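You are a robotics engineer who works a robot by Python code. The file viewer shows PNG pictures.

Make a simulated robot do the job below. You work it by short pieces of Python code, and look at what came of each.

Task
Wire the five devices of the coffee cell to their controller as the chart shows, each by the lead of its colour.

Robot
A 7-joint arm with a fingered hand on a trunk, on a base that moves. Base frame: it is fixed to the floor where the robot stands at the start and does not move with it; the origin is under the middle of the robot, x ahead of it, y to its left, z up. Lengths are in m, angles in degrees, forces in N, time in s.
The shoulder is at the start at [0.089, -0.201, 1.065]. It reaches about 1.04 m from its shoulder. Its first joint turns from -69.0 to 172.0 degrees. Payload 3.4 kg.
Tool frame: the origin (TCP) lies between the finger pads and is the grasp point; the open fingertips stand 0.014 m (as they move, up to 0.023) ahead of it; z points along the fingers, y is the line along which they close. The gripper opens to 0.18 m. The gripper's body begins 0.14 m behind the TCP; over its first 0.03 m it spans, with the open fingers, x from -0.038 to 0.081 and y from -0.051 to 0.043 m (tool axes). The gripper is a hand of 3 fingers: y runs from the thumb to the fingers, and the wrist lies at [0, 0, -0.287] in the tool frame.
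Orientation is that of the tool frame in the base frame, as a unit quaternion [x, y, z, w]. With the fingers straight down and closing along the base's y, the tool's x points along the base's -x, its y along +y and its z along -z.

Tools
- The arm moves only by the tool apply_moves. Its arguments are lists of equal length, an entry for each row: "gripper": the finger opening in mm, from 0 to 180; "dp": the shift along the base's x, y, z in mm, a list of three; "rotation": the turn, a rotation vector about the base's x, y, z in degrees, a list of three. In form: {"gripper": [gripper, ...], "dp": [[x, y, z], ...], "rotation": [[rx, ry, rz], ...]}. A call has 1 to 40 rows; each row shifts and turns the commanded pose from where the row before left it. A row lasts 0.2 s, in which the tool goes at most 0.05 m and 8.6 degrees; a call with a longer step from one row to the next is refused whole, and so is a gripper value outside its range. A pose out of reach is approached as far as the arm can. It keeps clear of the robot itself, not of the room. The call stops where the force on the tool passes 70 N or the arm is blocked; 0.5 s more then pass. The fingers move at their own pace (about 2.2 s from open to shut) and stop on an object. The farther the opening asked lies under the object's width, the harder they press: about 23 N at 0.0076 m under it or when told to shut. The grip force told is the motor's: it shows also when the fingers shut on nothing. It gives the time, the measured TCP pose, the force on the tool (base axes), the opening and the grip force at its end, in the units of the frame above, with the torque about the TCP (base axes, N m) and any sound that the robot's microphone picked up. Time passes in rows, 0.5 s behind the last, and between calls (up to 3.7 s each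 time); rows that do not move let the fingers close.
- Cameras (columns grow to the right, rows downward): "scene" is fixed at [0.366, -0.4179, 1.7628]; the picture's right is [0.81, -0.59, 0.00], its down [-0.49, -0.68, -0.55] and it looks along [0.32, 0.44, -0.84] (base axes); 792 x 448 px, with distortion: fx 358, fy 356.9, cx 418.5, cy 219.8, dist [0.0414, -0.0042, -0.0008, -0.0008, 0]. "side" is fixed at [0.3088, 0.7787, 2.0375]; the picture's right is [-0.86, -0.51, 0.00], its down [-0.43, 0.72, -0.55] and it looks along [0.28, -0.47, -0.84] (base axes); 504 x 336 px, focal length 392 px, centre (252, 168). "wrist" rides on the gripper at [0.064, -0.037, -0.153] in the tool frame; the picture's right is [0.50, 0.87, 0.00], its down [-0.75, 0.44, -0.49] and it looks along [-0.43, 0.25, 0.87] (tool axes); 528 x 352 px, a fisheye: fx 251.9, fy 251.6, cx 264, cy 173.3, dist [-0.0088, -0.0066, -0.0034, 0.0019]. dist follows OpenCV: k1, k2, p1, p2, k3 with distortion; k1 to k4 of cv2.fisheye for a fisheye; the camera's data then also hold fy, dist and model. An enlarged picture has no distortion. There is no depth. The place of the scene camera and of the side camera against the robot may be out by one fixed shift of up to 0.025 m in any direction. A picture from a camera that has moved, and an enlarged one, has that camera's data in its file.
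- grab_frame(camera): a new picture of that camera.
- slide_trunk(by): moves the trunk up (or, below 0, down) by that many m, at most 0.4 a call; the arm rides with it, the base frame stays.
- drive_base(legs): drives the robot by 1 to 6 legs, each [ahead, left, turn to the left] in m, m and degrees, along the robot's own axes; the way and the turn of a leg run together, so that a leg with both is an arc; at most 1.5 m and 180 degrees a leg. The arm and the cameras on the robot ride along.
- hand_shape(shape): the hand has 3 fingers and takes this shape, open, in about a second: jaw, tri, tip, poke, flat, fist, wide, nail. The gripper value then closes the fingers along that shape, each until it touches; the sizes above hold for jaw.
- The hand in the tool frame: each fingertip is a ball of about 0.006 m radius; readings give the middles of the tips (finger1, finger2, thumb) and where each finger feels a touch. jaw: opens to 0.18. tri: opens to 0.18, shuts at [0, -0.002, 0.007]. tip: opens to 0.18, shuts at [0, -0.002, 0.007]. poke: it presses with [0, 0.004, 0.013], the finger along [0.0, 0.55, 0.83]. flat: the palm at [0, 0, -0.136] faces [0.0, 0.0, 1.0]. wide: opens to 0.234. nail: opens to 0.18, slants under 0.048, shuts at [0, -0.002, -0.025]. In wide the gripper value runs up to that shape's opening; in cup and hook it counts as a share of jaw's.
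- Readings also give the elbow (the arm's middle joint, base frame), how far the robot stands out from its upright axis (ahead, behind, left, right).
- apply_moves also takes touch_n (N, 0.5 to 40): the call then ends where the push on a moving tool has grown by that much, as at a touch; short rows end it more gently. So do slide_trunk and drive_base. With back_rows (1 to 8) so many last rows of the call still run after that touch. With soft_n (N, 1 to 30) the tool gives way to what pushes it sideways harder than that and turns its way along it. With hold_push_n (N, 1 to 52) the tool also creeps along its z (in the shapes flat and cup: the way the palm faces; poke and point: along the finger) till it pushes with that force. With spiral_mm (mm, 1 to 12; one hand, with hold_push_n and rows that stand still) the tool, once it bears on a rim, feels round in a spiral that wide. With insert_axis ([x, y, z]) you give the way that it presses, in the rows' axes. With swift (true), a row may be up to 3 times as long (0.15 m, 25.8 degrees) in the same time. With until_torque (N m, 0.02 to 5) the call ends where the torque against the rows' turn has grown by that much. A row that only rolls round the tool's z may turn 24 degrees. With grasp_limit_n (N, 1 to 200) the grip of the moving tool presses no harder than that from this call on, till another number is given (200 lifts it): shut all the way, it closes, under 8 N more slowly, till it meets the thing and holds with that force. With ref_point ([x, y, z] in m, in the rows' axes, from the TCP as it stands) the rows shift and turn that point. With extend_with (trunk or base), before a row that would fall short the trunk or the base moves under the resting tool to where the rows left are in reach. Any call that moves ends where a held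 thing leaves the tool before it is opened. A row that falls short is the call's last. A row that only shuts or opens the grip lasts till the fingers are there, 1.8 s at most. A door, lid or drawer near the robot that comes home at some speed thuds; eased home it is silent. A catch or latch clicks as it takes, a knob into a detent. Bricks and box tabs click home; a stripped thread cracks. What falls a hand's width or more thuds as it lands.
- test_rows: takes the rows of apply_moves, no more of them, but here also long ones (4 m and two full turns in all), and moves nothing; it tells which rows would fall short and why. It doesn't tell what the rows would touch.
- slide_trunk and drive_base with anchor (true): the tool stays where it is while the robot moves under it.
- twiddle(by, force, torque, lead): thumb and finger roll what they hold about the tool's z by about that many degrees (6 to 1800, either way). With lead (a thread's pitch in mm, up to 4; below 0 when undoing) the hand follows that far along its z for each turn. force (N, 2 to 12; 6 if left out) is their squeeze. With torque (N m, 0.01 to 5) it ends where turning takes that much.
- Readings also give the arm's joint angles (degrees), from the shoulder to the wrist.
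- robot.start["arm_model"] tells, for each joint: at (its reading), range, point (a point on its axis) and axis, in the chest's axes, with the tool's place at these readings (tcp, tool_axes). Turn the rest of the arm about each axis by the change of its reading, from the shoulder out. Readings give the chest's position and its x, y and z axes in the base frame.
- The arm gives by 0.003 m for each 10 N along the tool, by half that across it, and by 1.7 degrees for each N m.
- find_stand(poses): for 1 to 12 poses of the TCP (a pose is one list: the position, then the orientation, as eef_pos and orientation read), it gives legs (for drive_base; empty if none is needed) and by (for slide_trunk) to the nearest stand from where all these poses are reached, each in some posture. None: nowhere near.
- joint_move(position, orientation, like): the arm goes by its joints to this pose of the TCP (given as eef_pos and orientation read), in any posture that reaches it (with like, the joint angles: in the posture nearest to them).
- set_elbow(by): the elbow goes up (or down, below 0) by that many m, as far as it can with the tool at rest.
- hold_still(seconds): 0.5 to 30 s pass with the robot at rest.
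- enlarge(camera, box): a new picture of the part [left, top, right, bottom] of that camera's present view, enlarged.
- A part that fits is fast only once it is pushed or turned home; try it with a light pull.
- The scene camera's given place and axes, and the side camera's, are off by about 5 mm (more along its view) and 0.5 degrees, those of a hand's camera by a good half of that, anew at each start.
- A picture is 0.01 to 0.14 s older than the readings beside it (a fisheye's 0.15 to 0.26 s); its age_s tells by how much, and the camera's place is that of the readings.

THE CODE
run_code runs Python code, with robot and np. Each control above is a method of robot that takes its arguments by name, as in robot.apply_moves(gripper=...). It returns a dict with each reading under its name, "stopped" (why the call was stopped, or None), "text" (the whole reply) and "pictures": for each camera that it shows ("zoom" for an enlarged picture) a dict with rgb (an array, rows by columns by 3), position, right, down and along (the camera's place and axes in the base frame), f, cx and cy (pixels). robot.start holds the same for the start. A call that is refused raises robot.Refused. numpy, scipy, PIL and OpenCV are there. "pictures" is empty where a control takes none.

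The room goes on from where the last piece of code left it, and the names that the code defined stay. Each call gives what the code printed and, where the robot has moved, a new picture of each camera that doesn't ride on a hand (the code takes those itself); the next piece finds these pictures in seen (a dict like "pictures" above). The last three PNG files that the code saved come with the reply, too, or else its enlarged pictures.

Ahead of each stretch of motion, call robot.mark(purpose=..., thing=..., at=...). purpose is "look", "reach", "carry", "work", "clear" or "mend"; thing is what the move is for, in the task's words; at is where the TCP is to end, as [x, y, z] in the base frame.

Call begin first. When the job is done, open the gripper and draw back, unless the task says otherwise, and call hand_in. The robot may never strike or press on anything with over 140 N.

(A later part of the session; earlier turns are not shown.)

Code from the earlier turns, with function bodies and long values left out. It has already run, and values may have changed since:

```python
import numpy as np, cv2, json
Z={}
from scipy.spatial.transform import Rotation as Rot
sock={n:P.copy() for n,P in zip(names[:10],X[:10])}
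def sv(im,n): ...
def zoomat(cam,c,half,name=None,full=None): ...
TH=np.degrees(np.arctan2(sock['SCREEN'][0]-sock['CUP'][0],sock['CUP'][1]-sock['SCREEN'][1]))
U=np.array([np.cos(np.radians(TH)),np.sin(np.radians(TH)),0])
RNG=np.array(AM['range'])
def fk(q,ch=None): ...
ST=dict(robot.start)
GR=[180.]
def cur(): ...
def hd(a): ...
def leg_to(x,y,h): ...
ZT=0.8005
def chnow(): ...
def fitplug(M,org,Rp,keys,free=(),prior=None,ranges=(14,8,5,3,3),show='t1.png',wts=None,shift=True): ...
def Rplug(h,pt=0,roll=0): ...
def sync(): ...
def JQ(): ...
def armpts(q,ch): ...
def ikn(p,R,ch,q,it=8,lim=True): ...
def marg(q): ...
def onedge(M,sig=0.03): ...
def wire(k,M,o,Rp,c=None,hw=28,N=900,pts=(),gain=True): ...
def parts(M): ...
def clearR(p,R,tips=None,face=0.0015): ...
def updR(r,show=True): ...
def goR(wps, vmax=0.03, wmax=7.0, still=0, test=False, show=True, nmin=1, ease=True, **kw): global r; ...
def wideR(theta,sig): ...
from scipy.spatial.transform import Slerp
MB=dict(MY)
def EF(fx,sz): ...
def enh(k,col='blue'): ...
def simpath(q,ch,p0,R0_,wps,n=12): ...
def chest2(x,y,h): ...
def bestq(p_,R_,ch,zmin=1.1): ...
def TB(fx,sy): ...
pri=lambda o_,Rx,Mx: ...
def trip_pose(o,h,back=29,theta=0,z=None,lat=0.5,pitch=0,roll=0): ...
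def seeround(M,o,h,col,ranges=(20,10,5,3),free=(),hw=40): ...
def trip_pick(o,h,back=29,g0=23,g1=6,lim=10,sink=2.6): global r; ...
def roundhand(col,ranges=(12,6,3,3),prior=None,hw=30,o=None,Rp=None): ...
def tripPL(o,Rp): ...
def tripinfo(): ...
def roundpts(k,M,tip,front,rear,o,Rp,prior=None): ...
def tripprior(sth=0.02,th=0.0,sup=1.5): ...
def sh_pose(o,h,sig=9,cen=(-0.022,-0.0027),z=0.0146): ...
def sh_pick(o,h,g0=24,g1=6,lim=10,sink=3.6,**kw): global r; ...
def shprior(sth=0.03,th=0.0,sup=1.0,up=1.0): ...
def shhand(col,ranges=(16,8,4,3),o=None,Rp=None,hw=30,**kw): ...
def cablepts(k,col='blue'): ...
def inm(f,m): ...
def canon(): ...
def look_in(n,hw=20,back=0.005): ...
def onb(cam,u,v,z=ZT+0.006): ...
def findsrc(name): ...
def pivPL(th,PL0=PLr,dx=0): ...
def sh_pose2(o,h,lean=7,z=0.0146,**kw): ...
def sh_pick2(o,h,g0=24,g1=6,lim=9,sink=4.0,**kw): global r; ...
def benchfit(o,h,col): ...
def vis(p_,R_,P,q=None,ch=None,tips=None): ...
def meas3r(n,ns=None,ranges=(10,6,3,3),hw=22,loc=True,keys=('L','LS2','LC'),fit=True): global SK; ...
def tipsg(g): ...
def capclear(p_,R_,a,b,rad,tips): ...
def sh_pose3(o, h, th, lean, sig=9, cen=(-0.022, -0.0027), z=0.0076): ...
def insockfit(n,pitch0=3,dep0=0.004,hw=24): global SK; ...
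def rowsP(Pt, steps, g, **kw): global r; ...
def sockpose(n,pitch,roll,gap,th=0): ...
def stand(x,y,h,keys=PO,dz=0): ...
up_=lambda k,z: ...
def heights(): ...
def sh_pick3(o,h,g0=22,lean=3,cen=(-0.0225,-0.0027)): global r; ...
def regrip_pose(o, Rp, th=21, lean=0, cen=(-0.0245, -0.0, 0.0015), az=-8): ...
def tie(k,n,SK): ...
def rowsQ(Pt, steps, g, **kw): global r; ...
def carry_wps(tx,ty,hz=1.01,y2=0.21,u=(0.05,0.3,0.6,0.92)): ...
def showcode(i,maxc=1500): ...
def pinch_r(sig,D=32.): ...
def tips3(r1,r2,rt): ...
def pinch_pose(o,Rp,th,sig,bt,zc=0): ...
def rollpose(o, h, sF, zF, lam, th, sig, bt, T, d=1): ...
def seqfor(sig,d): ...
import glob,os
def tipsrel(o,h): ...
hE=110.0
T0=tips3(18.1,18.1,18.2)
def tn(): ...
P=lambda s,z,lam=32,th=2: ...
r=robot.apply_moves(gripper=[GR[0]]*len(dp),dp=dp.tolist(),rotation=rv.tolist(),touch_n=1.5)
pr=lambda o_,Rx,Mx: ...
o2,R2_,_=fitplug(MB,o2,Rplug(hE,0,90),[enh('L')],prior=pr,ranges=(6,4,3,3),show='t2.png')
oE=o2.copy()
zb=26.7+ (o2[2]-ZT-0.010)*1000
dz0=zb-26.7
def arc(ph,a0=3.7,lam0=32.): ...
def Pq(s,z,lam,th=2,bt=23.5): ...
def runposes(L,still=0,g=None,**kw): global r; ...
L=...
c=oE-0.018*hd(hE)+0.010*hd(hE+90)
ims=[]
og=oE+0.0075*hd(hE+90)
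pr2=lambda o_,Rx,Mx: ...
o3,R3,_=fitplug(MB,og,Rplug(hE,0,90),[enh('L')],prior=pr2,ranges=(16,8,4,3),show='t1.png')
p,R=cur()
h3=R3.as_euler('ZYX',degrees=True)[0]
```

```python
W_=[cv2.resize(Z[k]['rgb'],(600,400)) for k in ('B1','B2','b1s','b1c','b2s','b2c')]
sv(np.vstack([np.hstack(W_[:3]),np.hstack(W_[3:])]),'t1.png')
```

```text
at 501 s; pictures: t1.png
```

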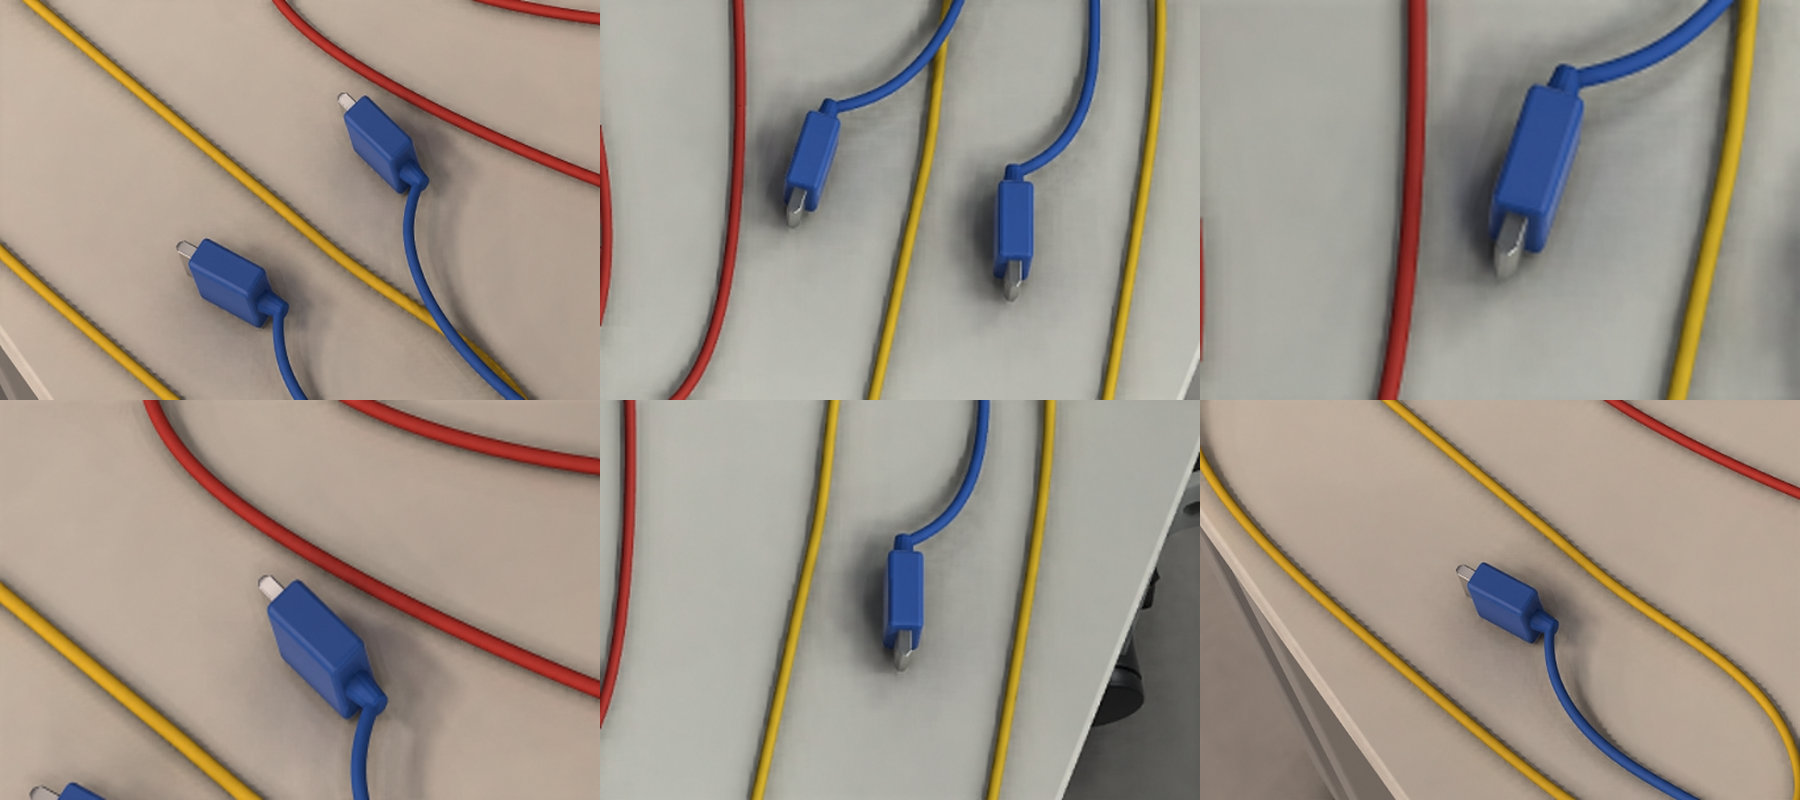

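```python
oE=o3.copy(); oE[2]=ZT+0.010; hE=110.0; ch0=chnow(); p,R=cur()
PR=lambda s,z,lam,th=2,bt=23.8:rollpose(oE,hE,s,z,lam,th,150,bt,T0,1)
Rv=Rplug(TH)*wideR(4,150).inv(); pv=sock['VIDEO']+Rplug(TH).apply([-0.0235,-0.016,0.001])-Rv.apply(T0[2])
pm,Rm=PR(-14,36,0)
a=simpath(JQ(),ch0,p,R,[(pm,Rm)]); print(a)
for dz in (0.06,0.09,0.12,0.15):
    ch=(ch0[0],ch0[1]+[0,0,dz]); q=a[-1][0]
    for k in np.linspace(0,1,8): q,_=ikn(pm,Rm,(ch0[0],ch0[1]+[0,0,dz*k]),q)
    pc,Rc=PR(-32,7.5,0,4)
    seq=[PR(-1.8,36,35),PR(-1.8,26,35),(pc,Rc),(pc+[0,0,0.05],Rc),(pv-0.06*U+[0,0,0.02],Rv),(pv,Rv)]
    print('dz',dz,q.round(0))
    for x in simpath(q,ch,pm,Rm,seq,n=20): print('   ',x[0],x[1],x[2],x[4])
    for nm,(pp,RR) in (('start',seq[1]),('video',seq[-1])):
        b=bestq(pp,RR,ch); print('  best',nm,None if b is None else (b[0].round(0),round(b[1]),round(b[2],2)))
```

```text
[(array([  48.,  136., -111.,  128.,  -93.,   29.,   19.]), 11, 4, np.float64(0.277), np.float64(0.0))]
dz 0.06 [  52.  127. -118.  124. -104.   26.   31.]
    [  89.  162. -146.  143. -181.   44.   54.] -17 6 0.0
    [  91.  162. -147.  142. -182.   44.   54.] -18 0 0.0
    [  44.  119. -118.  117.  -99.   15.   29.] -15 9 0.0
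    [  42.  128. -114.  122.  -88.   18.   16.] 19 1 0.0
    [  59.  121. -131.   70.  -29.   37.   48.] 15 6 0.0
    [  70.  112. -143.   52.  -21.   44.   43.] 4 1 0.0
  best start (array([-51.,  90., -67., 134., -41., -86., -30.]), 10, np.float64(1.3))
  best video (array([  -7.,  101., -108.,   66.,   44.,   41.,    8.]), 39, np.float64(1.37))
dz 0.09 [  55.  123. -122.  121. -110.   25.   36.]
    [  93.  160. -150.  139. -186.   45.   57.] -22 6 0.0
    [  94.  160. -151.  138. -187.   44.   57.] -23 0 0.0
    [  48.  115. -122.  114. -105.   14.   36.] -20 9 0.0
    [  42.  123. -116.  119.  -94.   16.   24.] 24 1 0.0
    [  64.  119. -137.   68.  -28.   35.   47.] 10 8 0.0
    [  79.  110. -154.   49.  -19.   43.   41.] -7 1 0.0
  best start (array([-46.,  86., -68., 129., -40., -83., -33.]), 15, np.float64(1.31))
  best video (array([  -1.,   97., -113.,   62.,   43.,   40.,    9.]), 34, np.float64(1.38))
dz 0.12 [  59.  118. -127.  118. -115.   24.   41.]
    [  96.  158. -154.  135. -190.   45.   60.] -26 6 0.0
    [  98.  158. -155.  134. -191.   44.   60.] -27 0 0.0
    [  52.  111. -127.  111. -112.   14.   43.] -24 8 0.0
    [  45.  118. -119.  116. -101.   15.   31.] 21 1 0.0
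    [  71.  116. -144.   65.  -27.   34.   46.] 3 10 0.0
    [  92.  109. -167.   45.  -17.   43.   40.] -20 2 0.0
  best start (array([-41.,  82., -71., 125., -39., -81., -34.]), 19, np.float64(1.32))
  best video (array([  11.,   93., -125.,   58.,   43.,   39.,   10.]), 22, np.float64(1.38))
dz 0.15 [  64.  114. -133.  114. -119.   22.   47.]
    [ 100.  156. -158.  131. -194.   45.   63.] -30 6 0.0
    [ 101.  156. -159.  130. -195.   44.   63.] -31 0 0.0
    [  58.  106. -134.  107. -118.   13.   50.] -27 8 0.0
    [  49.  113. -123.  113. -108.   14.   38.] 14 1 0.0
    [  79.  114. -153.   62.  -25.   33.   44.] -6 14 0.0
    [ 108.  109. -181.   39.  -18.   44.   39.] -34 2 0.0
  best start (array([-35.,  78., -75., 120., -38., -79., -35.]), 24, np.float64(1.32))
  best video (array([138.,  92., 109.,  53.,  43.,  39.,  12.]), 32, np.float64(1.38))
at 501 s; pictures: none, as the robot has not moved
```

```python
out=[]
for n in ('SCREEN','DATA','OUT'):
    c=sock[n]-0.055*U-[0,0,0.005]; Z['k1']=zoomat('scene',c,26); Z['k2']=zoomat('side',c,20)
    out.append(np.vstack([wire(k,None,c,Rplug(TH),c=c,hw=75,N=560) for k in ('k1','k2')]))
sv(np.hstack(out),'t1.png')
```

```text
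at 501 s; pictures: t1.png
```

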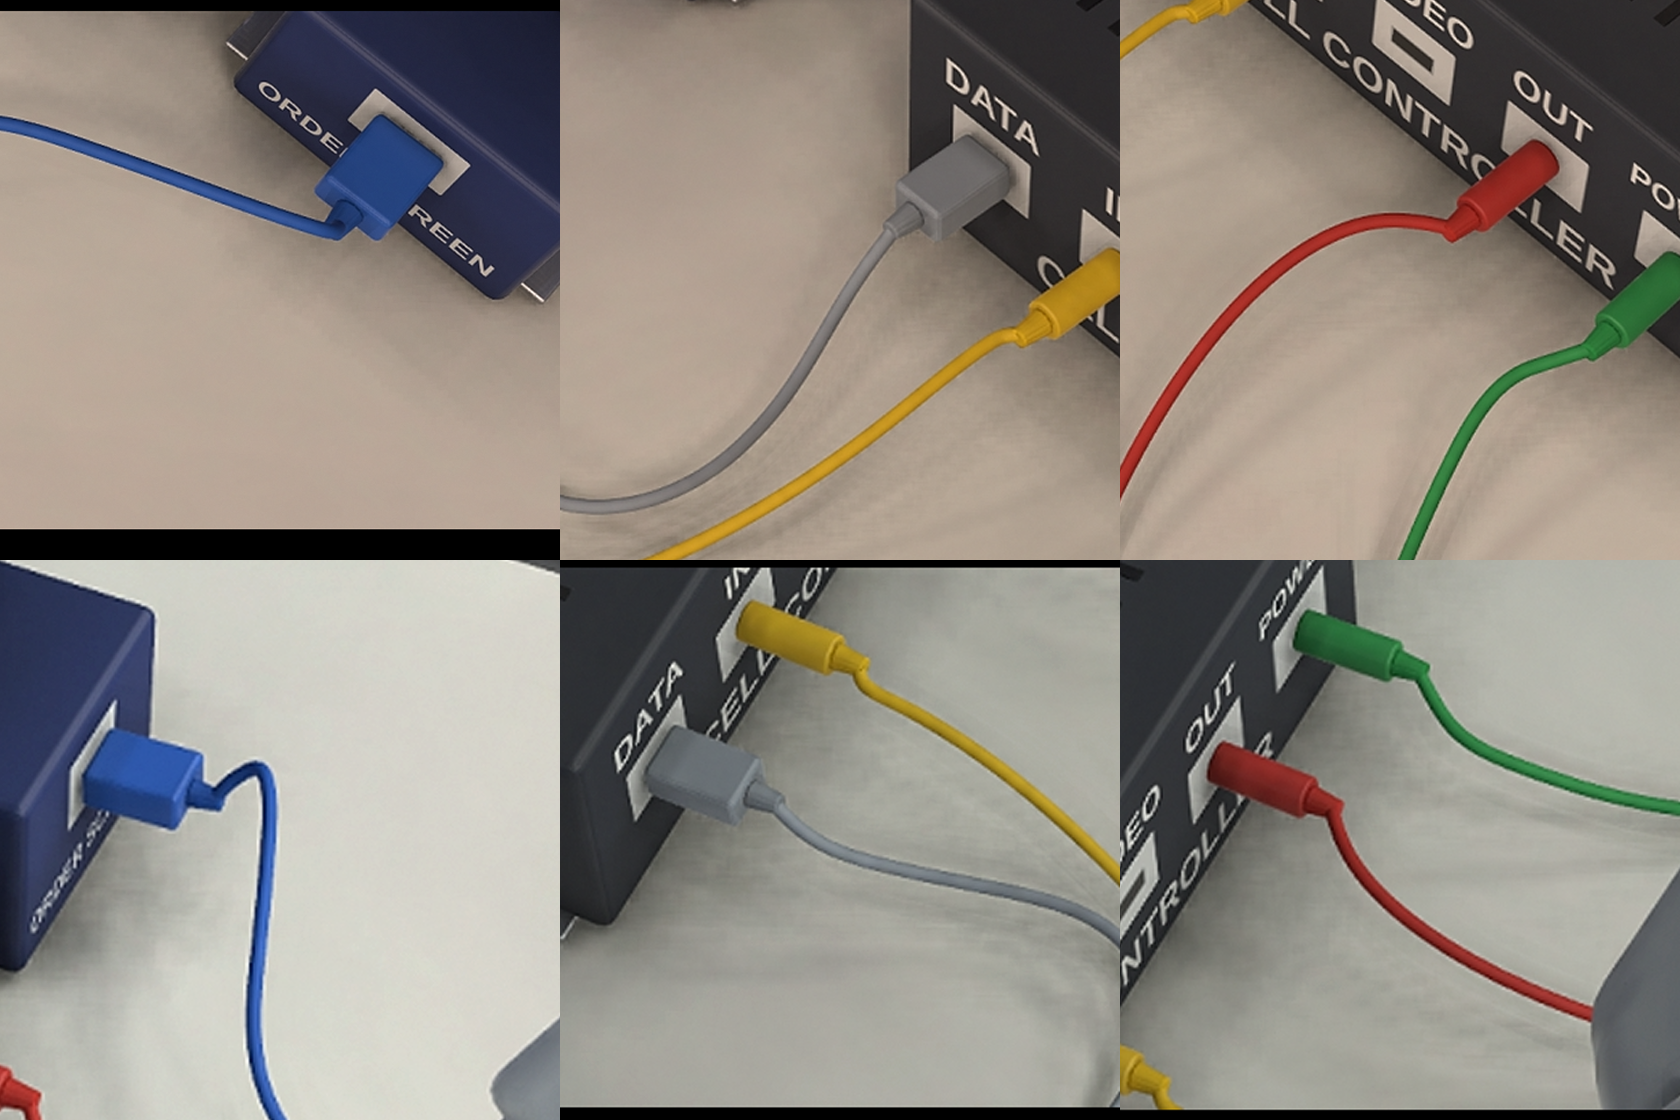

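```python
def ikc(p,R,ch,q,it=6,k=0.35):
    # like ikn, drifting away from joint limits in the null space
    q,e=ikn(p,R,ch,q,it)
    for _ in range(2):
        J=fk(q,ch)[2]; nv=np.linalg.svd(J)[2][-1]; f=lambda q_:(np.exp(-(q_-RNG[:,0])/12)+np.exp(-(RNG[:,1]-q_)/12)).sum()
        c=[q+nv*d for d in (0,2.5,-2.5)]; q,e=ikn(p,R,ch,min(c,key=f),3)
    return q,e
def simpath2(q,ch,p0,R0_,wps,n=10):
    out=[]; q=np.array(q,float)
    for p1,R1 in wps:
        s_=Slerp([0,1],Rot.concatenate([R0_,R1])); mg=99; step=0; er=0
        for t_ in np.linspace(0,1,n+1)[1:]:
            q1,e=ikc(p0*(1-t_)+np.array(p1)*t_,s_(t_),ch,q); step=max(step,np.abs(q1-q).max()); q=q1; mg=min(mg,marg(q)); er=max(er,e)
        out.append((q.round(0),round(mg),round(step),round(er,3),round(armpts(q,ch)['el'][2],2))); p0,R0_=np.array(p1),R1
    return out
pc,Rc=PR(-32,7.5,0,4); seq=[PR(-1.8,28,35),(pc,Rc),(pv-0.06*U+[0,0,0.02],Rv),(pv,Rv)]
bx,by,bh=ST['robot x, y, heading']; q_m=a[-1][0]; res=[]; import time; t0_=time.time()
for (x,y,h,dz) in [(0,0.268,82,0),(0,0.268,82,0.08),(-0.03,0.15,82,0),(0,0.05,82,0),(0.03,-0.05,82,0),(0.05,-0.15,82,0),(0.03,0.15,55,0),(0.06,0.2,30,0),(0.1,0.25,10,0),(0.06,0.05,55,0),(0.1,0.05,30,0),(0.02,0.38,70,0),(0.06,0.45,45,0),(0.05,0.55,30,0),(0.0,0.2,110,0),(0.05,0.0,110,0)]:
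    q=q_m.copy(); mg=99
    for k in np.linspace(0,1,9)[1:]:
        ch=chest2(bx+(x-bx)*k,by+(y-by)*k,bh+(h-bh)*k); ch=(ch[0],ch[1]+[0,0,dz*k]); q,e=ikc(pm,Rm,ch,q); mg=min(mg,marg(q))
    o_=simpath2(q,ch,pm,Rm,seq); print((x,y,h,dz),'anchor',round(mg),[(b[1],b[2]) for b in o_],o_[0][0],o_[0][4],o_[-1][0],max(b[3] for b in o_))
print(time.time()-t0_)
```

```text
(0, 0.268, 82, 0) anchor 11 [(-15, 28), (-9, 33), (-15, 20), (-26, 4)] [  81.  162. -139.  150. -176.   44.   56.] 1.31 [ -70.  109.  -67.   54. -118.  -60.  198.] 0.0
(0, 0.268, 82, 0.08) anchor 13 [(-18, 12), (-13, 17), (-18, 25), (-32, 4)] [  94.  165. -148.  140. -182.   43.   49.] 1.3 [ -80.  102.  -43.   48. -132.  -50.  204.] 0.0
(-0.03, 0.15, 82, 0) anchor 13 [(-7, 11), (-5, 13), (23, 9), (30, 4)] [  80.  121. -130.  151. -171.   72.   85.] 1.28 [  2. 109. -94.  63.   6.  42.  40.] 0.0
(0, 0.05, 82, 0) anchor 14 [(-3, 7), (-1, 8), (28, 7), (32, 4)] [  17.   91.  -60.  147. -158.   88.  102.] 1.25 [ 23. 108. -85.  64. -36.  46.  72.] 0.0
(0.03, -0.05, 82, 0) anchor 13 [(7, 5), (8, 6), (33, 6), (39, 4)] [  48.   76.  -78.  137. -149.   97.   96.] 1.18 [ 26. 102. -70.  65. -59.  54.  92.] 0.0
(0.05, -0.15, 82, 0) anchor 13 [(20, 5), (22, 5), (44, 6), (48, 4)] [  73.   62.  -98.  123. -140.   95.   98.] 1.2 [ 26.  90. -48.  60. -81.  67. 104.] 0.0
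(0.03, 0.15, 55, 0) anchor 13 [(-5, 6), (-3, 6), (26, 6), (44, 4)] [  58.   75.  -97.  149. -162.   91.   86.] 1.19 [ 50.  83. -64.  62. -89.  71.  86.] 0.0
(0.06, 0.2, 30, 0) anchor 13 [(-1, 6), (1, 6), (32, 7), (40, 2)] [  70.   56. -106.  145. -160.   88.   75.] 1.17 [ 80.  54. -92.  53. -90.  73.  82.] 0.0
(0.1, 0.25, 10, 0) anchor 12 [(0, 7), (2, 6), (34, 7), (40, 2)] [  76.   45. -113.  144. -159.   83.   69.] 1.17 [ 82.  33. -94.  45. -90.  74.  76.] 0.0
(0.06, 0.05, 55, 0) anchor 12 [(5, 5), (7, 6), (31, 6), (41, 2)] [  74.   52. -107.  139. -150.   98.   97.] 1.18 [ 71.  77. -84.  66. -91.  72.  98.] 0.0
(0.1, 0.05, 30, 0) anchor 12 [(16, 6), (18, 6), (40, 6), (40, 2)] [  88.   17. -119.  128. -141.   89.  101.] 1.23 [ 83.  42. -95.  55. -92.  74.  98.] 0.0
(0.02, 0.38, 70, 0) anchor 11 [(7, 23), (8, 26), (-11, 20), (-22, 4)] [ -21.   99. -108.  136.  -58.  -86.  -31.] 1.29 [ -71.  113.  -62.   52. -123.  -59.  194.] 0.0
(0.06, 0.45, 45, 0) anchor 13 [(-2, 9), (2, 9), (24, 7), (43, 3)] [  81.  149. -131.  142. -153.   25.   17.] 1.3 [ 18.  95. -53.  54. -62.  60.  53.] 0.0
(0.05, 0.55, 30, 0) anchor 13 [(16, 8), (16, 10), (36, 10), (19, 4)] [  71.  131. -120.  128. -130.   12.   -2.] 1.33 [ 71.  67. -86.  21. -77.  74.  35.] 0.0
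(0.0, 0.2, 110, 0) anchor -3 [(-30, 16), (-23, 12), (-14, 15), (-27, 2)] [  24.   76. -170.  140.  -35. -109.    9.] 1.16 [ -51.   76. -121.   42.  -86.  -76.  199.] 0.0
(0.05, 0.0, 110, 0) anchor 11 [(-8, 19), (-8, 18), (-23, 21), (-32, 4)] [  50.   99. -111.  152. -162.   93.  131.] 1.27 [ -68.  105.  -80.   68. -105.  -61.  204.] 0.0
2.135366201400757
at 501 s; pictures: none, as the robot has not moved
```

```python
stn=(0.05,-0.14,80)
pm,Rm=PR(-16,55,0); p,R=cur(); sl=Slerp([0,1],Rot.concatenate([R,Rm]))
q=a[-1][0].copy(); bx,by,bh=ST['robot x, y, heading']
for k in np.linspace(0,1,9)[1:]:
    ch=chest2(bx+(stn[0]-bx)*k,by+(stn[1]-by)*k,bh+(stn[2]-bh)*k); q,e=ikc(pm,Rm,ch,q); print(q.round(0),round(marg(q)),armpts(q,ch)['el'].round(2))
print(simpath2(q,ch,pm,Rm,seq)); print(leg_to(*stn))
robot.mark(purpose='mend',thing="blue lead's free plug (roll it the other way)",at=[float(x) for x in PR(-1.8,27,35)[0]])
goR([(p-0.002*hd(hE+90)+[0,0,0.006],R,None),(p-0.002*hd(hE+90)+[0,0,0.022],sl(0.3),None),(pm,Rm,None)],vmax=0.012,wmax=7,show=False)
r=robot.drive_base(legs=[leg_to(*stn)],anchor=True); updR(r); print(tn().round(1))
```

```text
[ 43. 133. -99. 132. -93.  33.  29.] 12 [0.48 0.01 1.44]
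[ 38. 126. -88. 132. -95.  37.  40.] 12 [ 0.52 -0.    1.43]
[ 42. 119. -81. 131. -96.  47.  47.] 13 [ 0.55 -0.04  1.39]
[ 39. 111. -72. 128. -96.  53.  53.] 16 [ 0.58 -0.06  1.36]
[ 36. 102. -62. 124. -97.  60.  57.] 20 [ 0.61 -0.07  1.32]
[ 34.  92. -53. 119. -98.  69.  59.] 25 [ 0.62 -0.09  1.27]
[  40.   82.  -52.  113. -101.   78.   59.] 31 [ 0.63 -0.1   1.22]
[  47.   74.  -55.  105. -103.   84.   58.] 31 [ 0.63 -0.11  1.18]
[(array([  75.,   61., -100.,  124., -140.,   94.,   99.]), 20, 5, np.float64(0.0), np.float64(1.2)), (array([  66.,   75.,  -84.,  101., -100.,   69.,   57.]), 22, 5, np.float64(0.0), np.float64(1.21)), (array([ 27.,  97., -51.,  76., -81.,  64., 114.]), 43, 6, np.float64(0.0), np.float64(1.29)), (array([ 32.,  88., -51.,  60., -84.,  69., 104.]), 46, 4, np.float64(0.0), np.float64(1.24))]
[-0.39495655114524714, -0.11649812903212055, -2.4000000000000057]
B over bench 0.352 A 0.353
stopped: None
clock: 512.0
eef_pos: [0.4781, 0.23, 0.8616]
ft_force: [0.3, 0.0, 0.1]
moment: [-0.01, 0.01, 0.01]
opening: 0.0242
grasp_force: 0.1
fingertips: [[0.0168, 0.0087, 0.0068], [-0.0163, 0.0089, 0.0071], [0.0011, -0.0177, 0.0065]]
joint angles: [57.2, 75.5, -67.8, 105.7, -101.2, 79.5, 59.5]
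elbow: [0.6297, -0.0989, 1.2072]
robot x, y, heading: [0.0452, -0.1417, 80.2]
B over bench 0.351 A 0.351
[[-47.4   1.4  53.8]
 [-20.4  17.2  54.9]
 [-20.1 -14.2  54.9]]
at 512 s; pictures: scene, side
```

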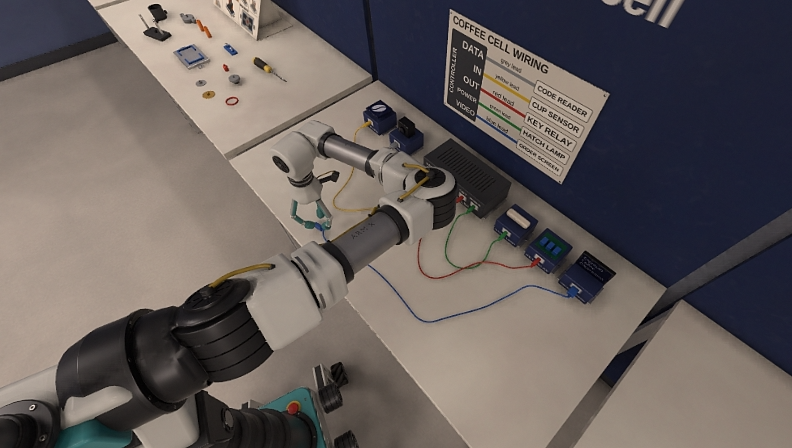

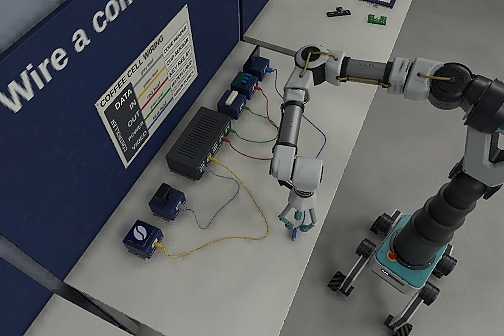

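```python
def seeedge(ranges=(24,12,6,3,3),show='t2.png'):
    global oE,hE
    sync(); c=oE-0.014*hd(hE); Z['L']=zoomat('wrist',c,60)
    o_,R_,_=fitplug(MB,oE,Rplug(hE,0,90),[enh('L')],prior=lambda o_,Rx,Mx:[Rx.apply([1,0,0])[2]/0.002,Rx.apply([0,0,1])[2]/0.002,(o_[2]-ZT-0.010)/0.002],ranges=ranges,show=show)
    oE=o_.copy(); hE=R_.as_euler('ZYX',degrees=True)[0]; print('plug centre height',(oE[2]-ZT)*1000); print(tn().round(1))
seeedge()
p,R=cur(); pa,Ra=PR(-1.8,35,35); sl=Slerp([0,1],Rot.concatenate([R,Ra]))
wps=[((p+pa)/2+[0,0,0.006],sl(0.62),None),(pa+[0,0,0.005],sl(0.98),None),(pa,Ra,None)]
print(clearR(pa-[0,0,0.009],Ra,tips=T0))
goR(wps+[PR(-1.8,25,35)+(None,),PR(-17.7,23.7,30.5)+(None,),PR(-32,7.5,0,4)+(None,)],wmax=6,test=True)
```

```text
sync: moved [-0.7  0.7 -0. ] deg 0.12
front [0.469  0.2614 0.8129] heading 109.7 pitch -0.0 width axis rise 90.0 pts [52] med res 0.21 offs mm [] {}
plug centre height 12.409982294767419
[[-49.6   2.3  53.8]
 [-22.6  18.3  54.8]
 [-22.2 -13.2  54.8]]
{'table': 5.1, 'palm': 104.8, 'wrist': 141.8}
15 every row is in reach
at 512 s; pictures: scene, side, t2.png
```

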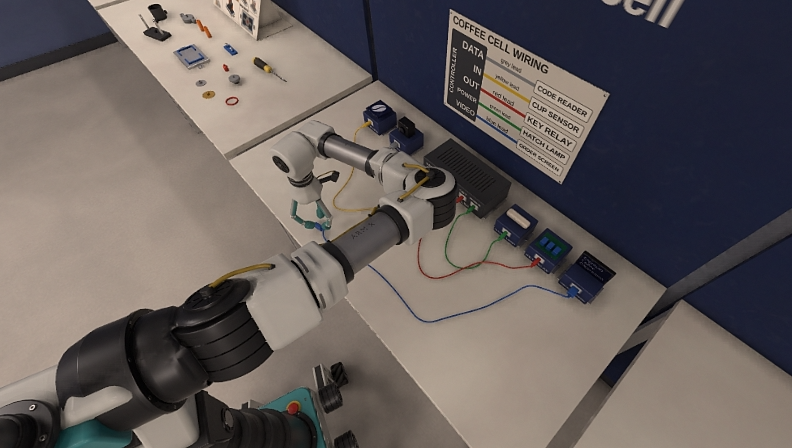

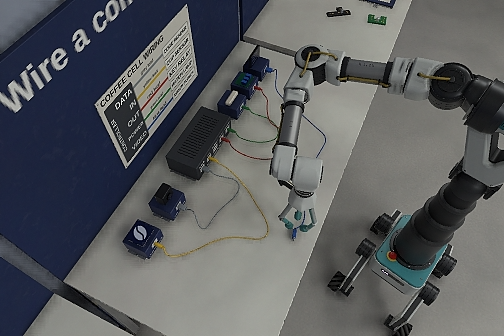

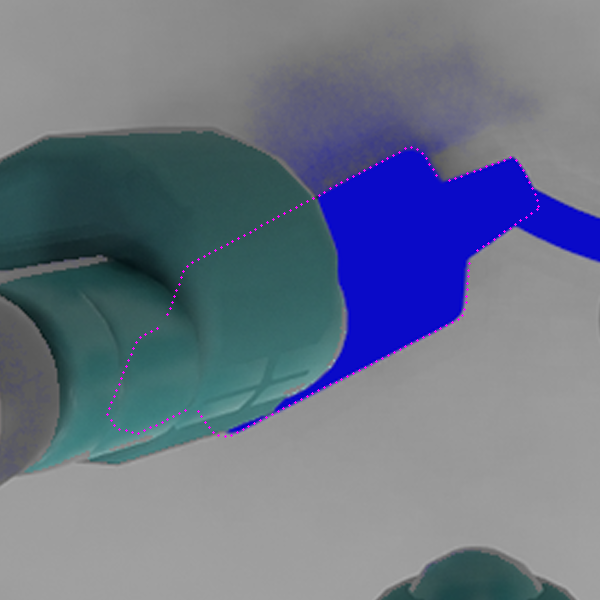

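```python
robot.mark(purpose='reach',thing="blue lead's free plug",at=[float(x) for x in PR(-1.8,27,35)[0]])
goR(wps,vmax=0.012,wmax=6.5,still=4)
oE[2]=ZT+0.010
seeedge(ranges=(16,8,4,3,3))
c=oE-0.022*hd(hE)+[0,0,0.004]; Z['LS']=zoomat('side',c,15); Z['LC']=zoomat('scene',c,15)
sv(np.hstack([wire(k,MB,oE,Rplug(hE,0,90),c=c,hw=40,N=640,pts=list(cur()[0]+cur()[1].apply(T0))) for k in ('L','LS','LC')]),'t1.png')
```

```text
stopped: None
clock: 515.1
eef_pos: [0.4665, 0.2237, 0.8298]
ft_force: [0.1, 0.0, 0.9]
mean force: [0.29, 0.07, -0.01]
moment: [0.0, 0.02, -0.03]
opening: 0.0242
grasp_force: 0.1
fingertips: [[0.0168, 0.0087, 0.0068], [-0.0163, 0.0089, 0.0071], [0.0011, -0.0177, 0.0065]]
joint angles: [54.8, 62.9, -76.1, 124.8, -145.2, 100.3, 89.8]
elbow: [0.6041, -0.0372, 1.1573]
robot x, y, heading: [0.0452, -0.1415, 80.2]
B over bench 0.304 A 0.269
sync: moved [0.7 1.1 3.1] deg 0.25
front [0.4688 0.259  0.8126] heading 109.7 pitch -0.0 width axis rise 90.0 pts [77] med res 0.41 offs mm [] {}
plug centre height 12.076055088398485
[[-49.5   8.9  26.5]
 [-22.4  22.4  18.3]
 [-22.2  -3.4  36.3]]
at 515 s; pictures: scene, side, t2.png, t1.png
```

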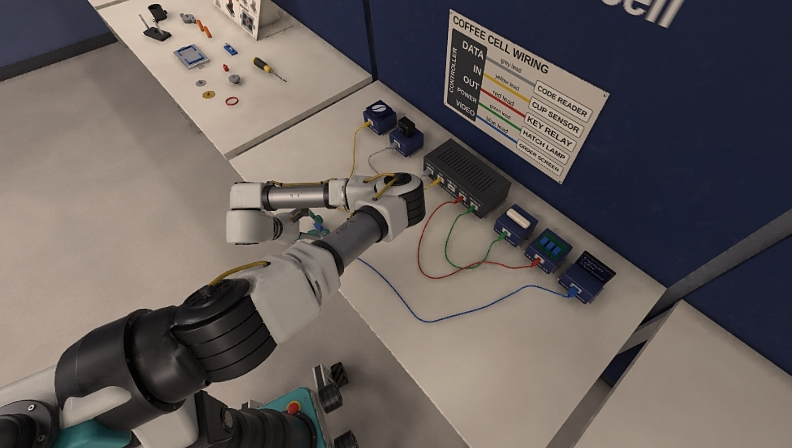

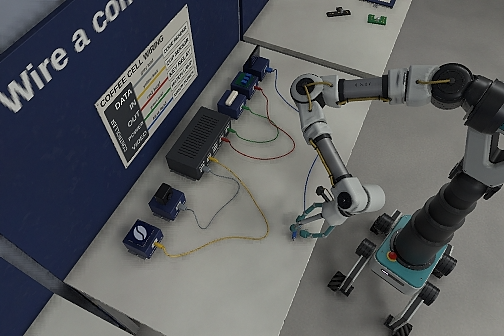

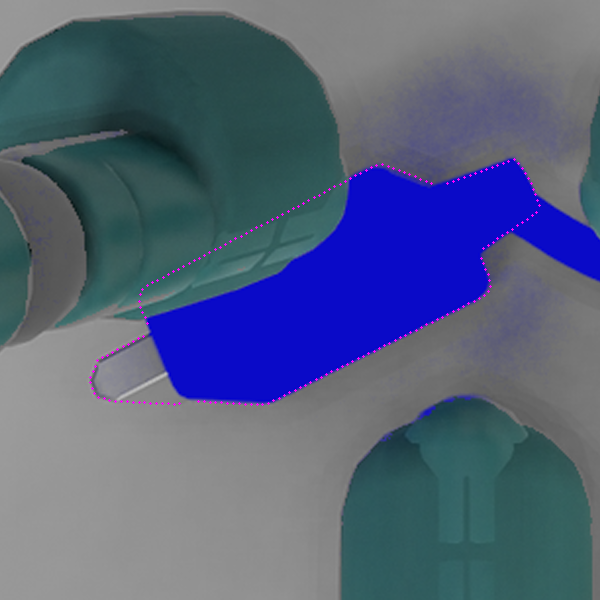

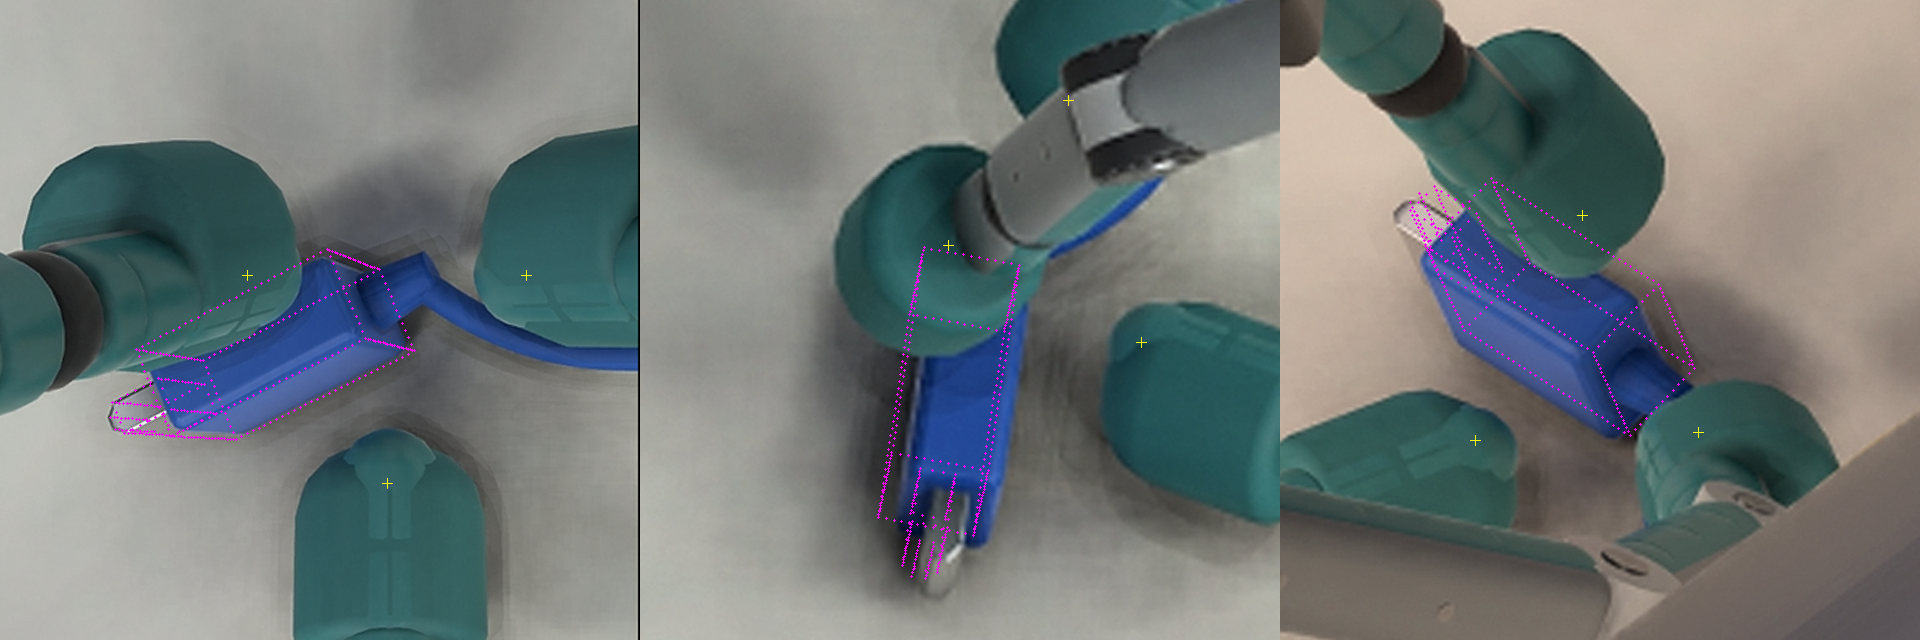

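```python
dz0=(oE[2]-ZT-0.010)*1000
PQ=lambda s,z,lam,th=2,bt=23.8:rollpose(oE,hE,s,z+dz0,lam,th,150,bt,T0,1)
L=[PQ(-2.2,31.5,34),PQ(-1.8,29.6,33.5)]+[PQ(-1.8,z,33.5) for z in (28.5,27.7,27.0,26.3,25.6,24.9,24.2,23.5)]
runposes(L,touch_n=1.5); print(r['stopped'])
seeedge(ranges=(16,8,4,3,3),show=None)
c=oE-0.022*hd(hE)+[0,0,0.004]; Z['LS']=zoomat('side',c,15); Z['LC']=zoomat('scene',c,15)
sv(np.hstack([wire(k,MB,oE,Rplug(hE,0,90),c=c,hw=36,N=640,pts=list(cur()[0]+cur()[1].apply(T0))) for k in ('L','LS','LC')]),'t1.png')
def touchW():
    line=[l for l in r['text'].split('\n') if l.startswith('touch')]
    if not line: print('no touch'); return
    tt=eval(line[0][6:].replace('-,','None,').replace('-]','None]')); p,R=cur()
    print('touches',[None if t is None else (np.array([(p+R.apply(t)-oE)@hd(hE),(p+R.apply(t)-oE)@hd(hE+90),(p+R.apply(t)-oE)[2]+0.01])*1000).round(1).tolist() for t in tt])
touchW()
```

```text
stopped: stopped in row 10: the force on the tool changed by as much as was asked; the commanded pose now lies on the row's line, as far along as the tool got
clock: 517.7
eef_pos: [0.4679, 0.221, 0.8236]
ft_force: [0.0, 0.0, 1.3]
moment: [0.03, -0.01, 0.02]
opening: 0.024
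grasp_force: 0.1
fingertips: [[0.0168, 0.0087, 0.0068], [-0.0163, 0.0089, 0.0071], [0.0002, -0.019, 0.0069]]
touch: [-, -, [-0.0031, -0.0194, 0.0136]]
joint angles: [53.9, 63.3, -76.0, 124.2, -144.9, 98.9, 90.3]
elbow: [0.6029, -0.0405, 1.1554]
robot x, y, heading: [0.0452, -0.1416, 80.2]
B over bench 0.297 A 0.264
stopped in row 10: the force on the tool changed by as much as was asked; the commanded pose now lies on the row's line, as far along as the tool got
sync: moved [-1.9 -0.1 -1.7] deg 0.14
front [0.4681 0.2594 0.8103] heading 109.8 pitch -0.0 width axis rise 90.0 pts [73] med res 0.48 offs mm [] {}
plug centre height 9.774262471270557
[[-53.4  11.1  15.4]
 [-26.2  24.6   7.5]
 [-26.3  -1.6  25. ]]
touches [None, None, [-22.7, -5.0, 19.2]]
at 518 s; pictures: scene, side, t1.png
```

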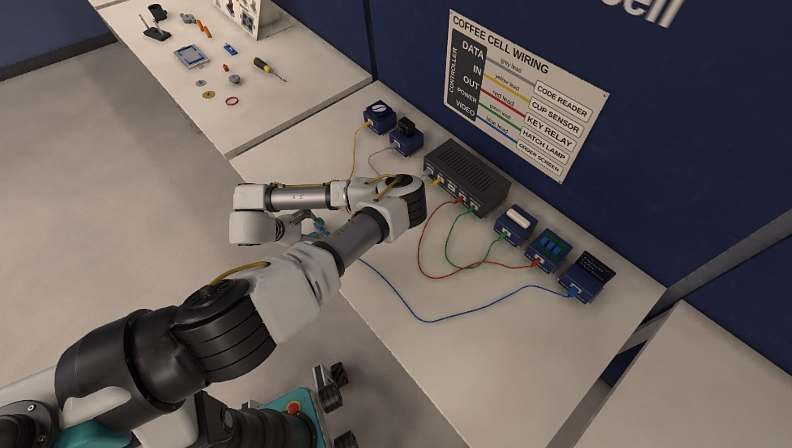

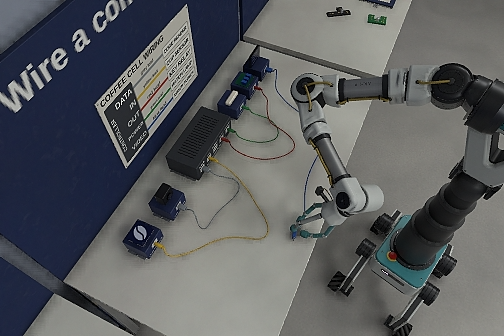

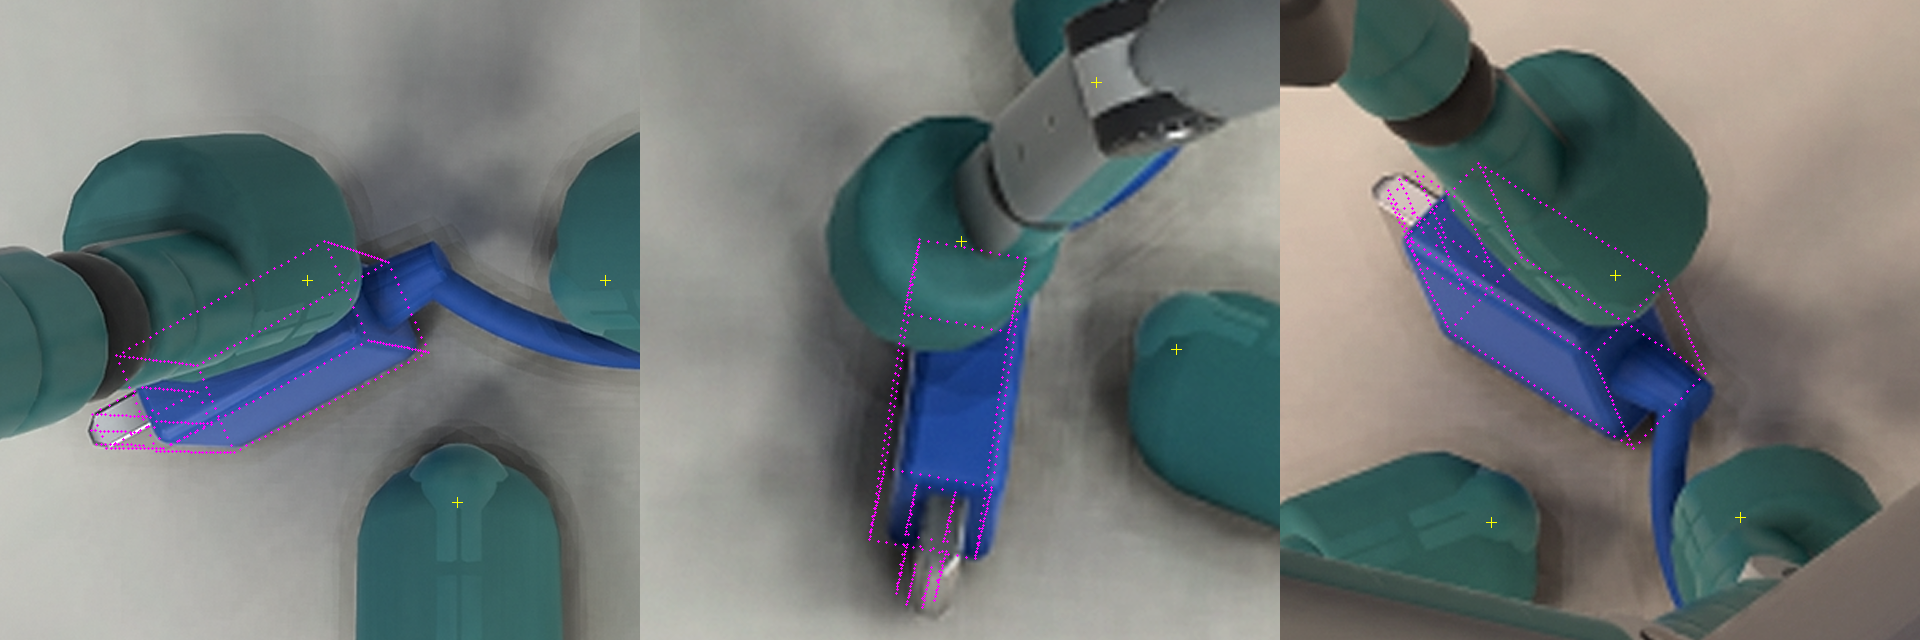

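```python
t_=tn(); s0,z0,bt0=t_[2,1],t_[2,2],-t_[2,0]; lam0=np.degrees(np.arcsin((t_[2,2]-t_[1,2])/31.4)); print(s0,z0,bt0,lam0)
dz0=z0-26.5      # bench height in this reading's frame
def arcR(ph):
    de=np.interp(ph,[0,25,45,65,90],[1.0,1.8,2.0,1.2,0.5]); lam=lam0; f=np.radians(ph); a0=s0+6
    for _ in range(5):
        a=a0+6.3*np.radians(ph-(lam0-lam)); b=26.5-de; s=-6+a*np.cos(f)-b*np.sin(f); z=a*np.sin(f)+b*np.cos(f)
        zt=max(7.3,z-31.4*np.sin(np.radians(lam0))); lam=np.degrees(np.arcsin((z-zt)/31.4))
    return s,z,lam
for ph in range(0,91,15): print(ph,np.round(arcR(ph),1))
PQ=lambda s,z,lam,th=2,bt=None:rollpose(oE,hE,s,z+dz0,lam,th,150,bt0 if bt is None else bt,T0,1)
L=[PQ(*arcR(ph)) for ph in (0,3,8,14,20,26,32,38,44,50,55,60,64)]
robot.mark(purpose='work',thing='roll the blue plug flat between the fingertips',at=[float(x) for x in PQ(-32,7.5,0)[0]])
runposes(L,still=3,grasp_limit_n=3)
sync(); print(tn().round(1)); touchW()
c=oE-0.020*hd(hE)-0.012*hd(hE+90); Z['L']=zoomat('wrist',c,60); Z['LS']=zoomat('side',c,15); Z['LC']=zoomat('scene',c,15)
sv(np.hstack([wire(k,None,oE,Rplug(hE,0,90),c=c,hw=36,N=640) for k in ('L','LS','LC')]),'t1.png')
```

```text
-1.5652563524383576 24.984732609183325 26.25546981517977 33.83029577332996
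0 [-1.6 25.5 33.8]
15 [-6.6 25.7 33.8]
30 [-11.6  25.2  33.8]
45 [-16.9  23.8  31.7]
60 [-22.6  21.4  26.7]
75 [-27.9  17.2  18.5]
90 [-32.   11.4   7.6]
stopped: None
clock: 521.2
eef_pos: [0.4868, 0.2291, 0.8204]
ft_force: [1.0, 0.1, 0.9]
mean force: [0.25, 0.03, 0.8]
moment: [0.01, 0.03, 0.0]
opening: 0.024
grasp_force: 0.1
fingertips: [[0.0168, 0.0087, 0.0068], [-0.0161, 0.0104, 0.0073], [0.0003, -0.0187, 0.0065]]
touch: [-, [-0.0135, 0.0067, 0.0091], [-0.0036, -0.0144, 0.0075]]
joint angles: [54.4, 68.8, -72.7, 118.6, -133.9, 88.2, 81.9]
elbow: [0.6138, -0.0654, 1.1755]
robot x, y, heading: [0.0452, -0.1415, 80.2]
B over bench 0.311 A 0.283
sync: moved [-0.  -0.5 -1.3] deg 0.11
[[-53.2 -10.1  12. ]
 [-26.    4.5   6.3]
 [-26.  -24.1  19.5]]
touches [None, [-26.7, 0.6, 5.5], [-24.8, -19.8, 16.8]]
at 521 s; pictures: scene, side, t1.png
```

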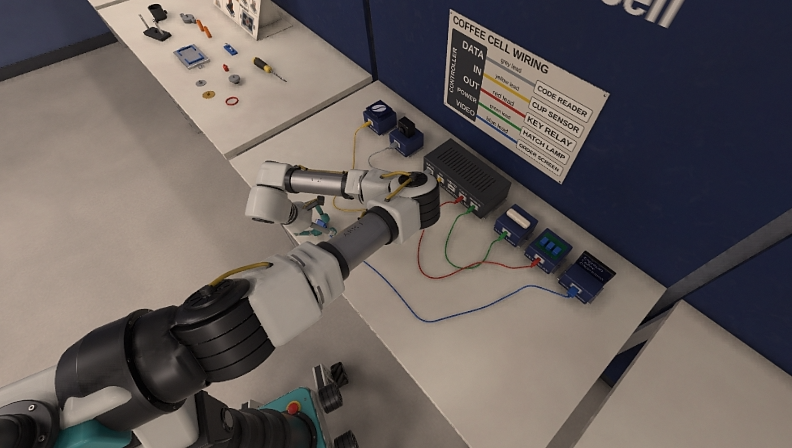

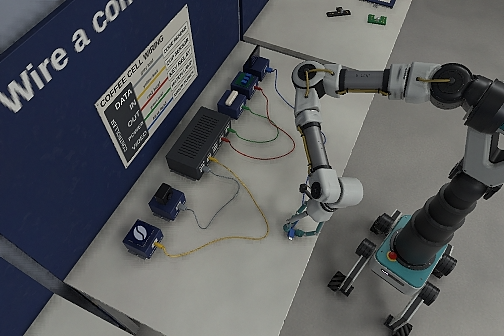

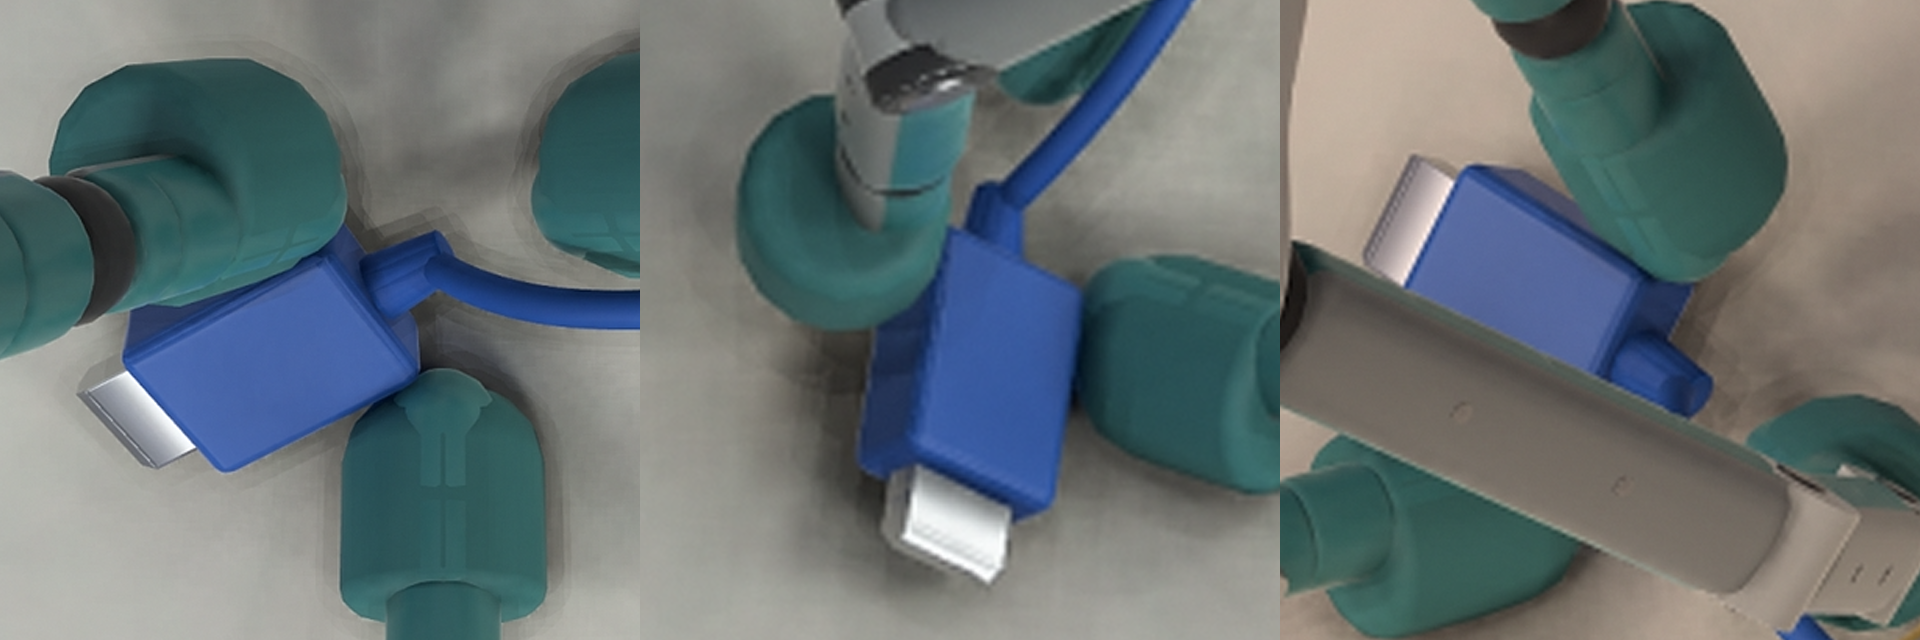

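```python
def tlist():
    line=[l for l in r['text'].split('\n') if l.startswith('touch')]
    return [None]*3 if not line else eval(line[0][6:].replace('-,','None,').replace('-]','None]'))
def contacts(o,Rp):
    p,R=cur(); f=lambda t:(Rp.inv().apply(p+R.apply(t)-o)*1000).round(1).tolist()
    print('tips in plug frame',[f(t) for t in ST['fingertips']]); print('touches',[None if t is None else f(t) for t in tlist()])
    print('plug ZYX',Rp.as_euler('ZYX',degrees=True).round(1),'lowest',round((min((o+Rp.apply(P))[:,2].min() for P in parts(MB))-ZT)*1000,1))
ph=58; f_=np.radians(ph); og=oE+(-6+6*np.cos(f_)-10*np.sin(f_))/1000*hd(hE+90); og[2]=ZT+(6*np.sin(f_)+10*np.cos(f_)+dz0)/1000
o4,R4,_=fitplug(MB,og,Rplug(hE,0,ph-90),[enh('L')],ranges=(16,8,4,3),show=None)
o4,R4,_=fitplug(MB,o4,R4,['L','LS'],ranges=(6,4,3,3),show='t1.png'); contacts(o4,R4)
```

```text
front [0.4795 0.2631 0.8114] heading 110.1 pitch -2.9 width axis rise -34.7 pts [82] med res 0.57 offs mm [] {}
front [0.4795 0.2635 0.8108] heading 110.0 pitch -1.4 width axis rise -32.5 pts [96, 53] med res 0.39 offs mm [[2.0, -0.0]] {}
tips in plug frame [[-54.0, 0.8, 1.1], [-26.1, 18.0, 4.5], [-26.3, -15.2, 0.8]]
touches [None, [-26.5, 13.8, 2.1], [-24.9, -9.5, 0.6]]
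plug ZYX [110.    1.4 -32.5] lowest 0.5
at 521 s; pictures: t1.png
```

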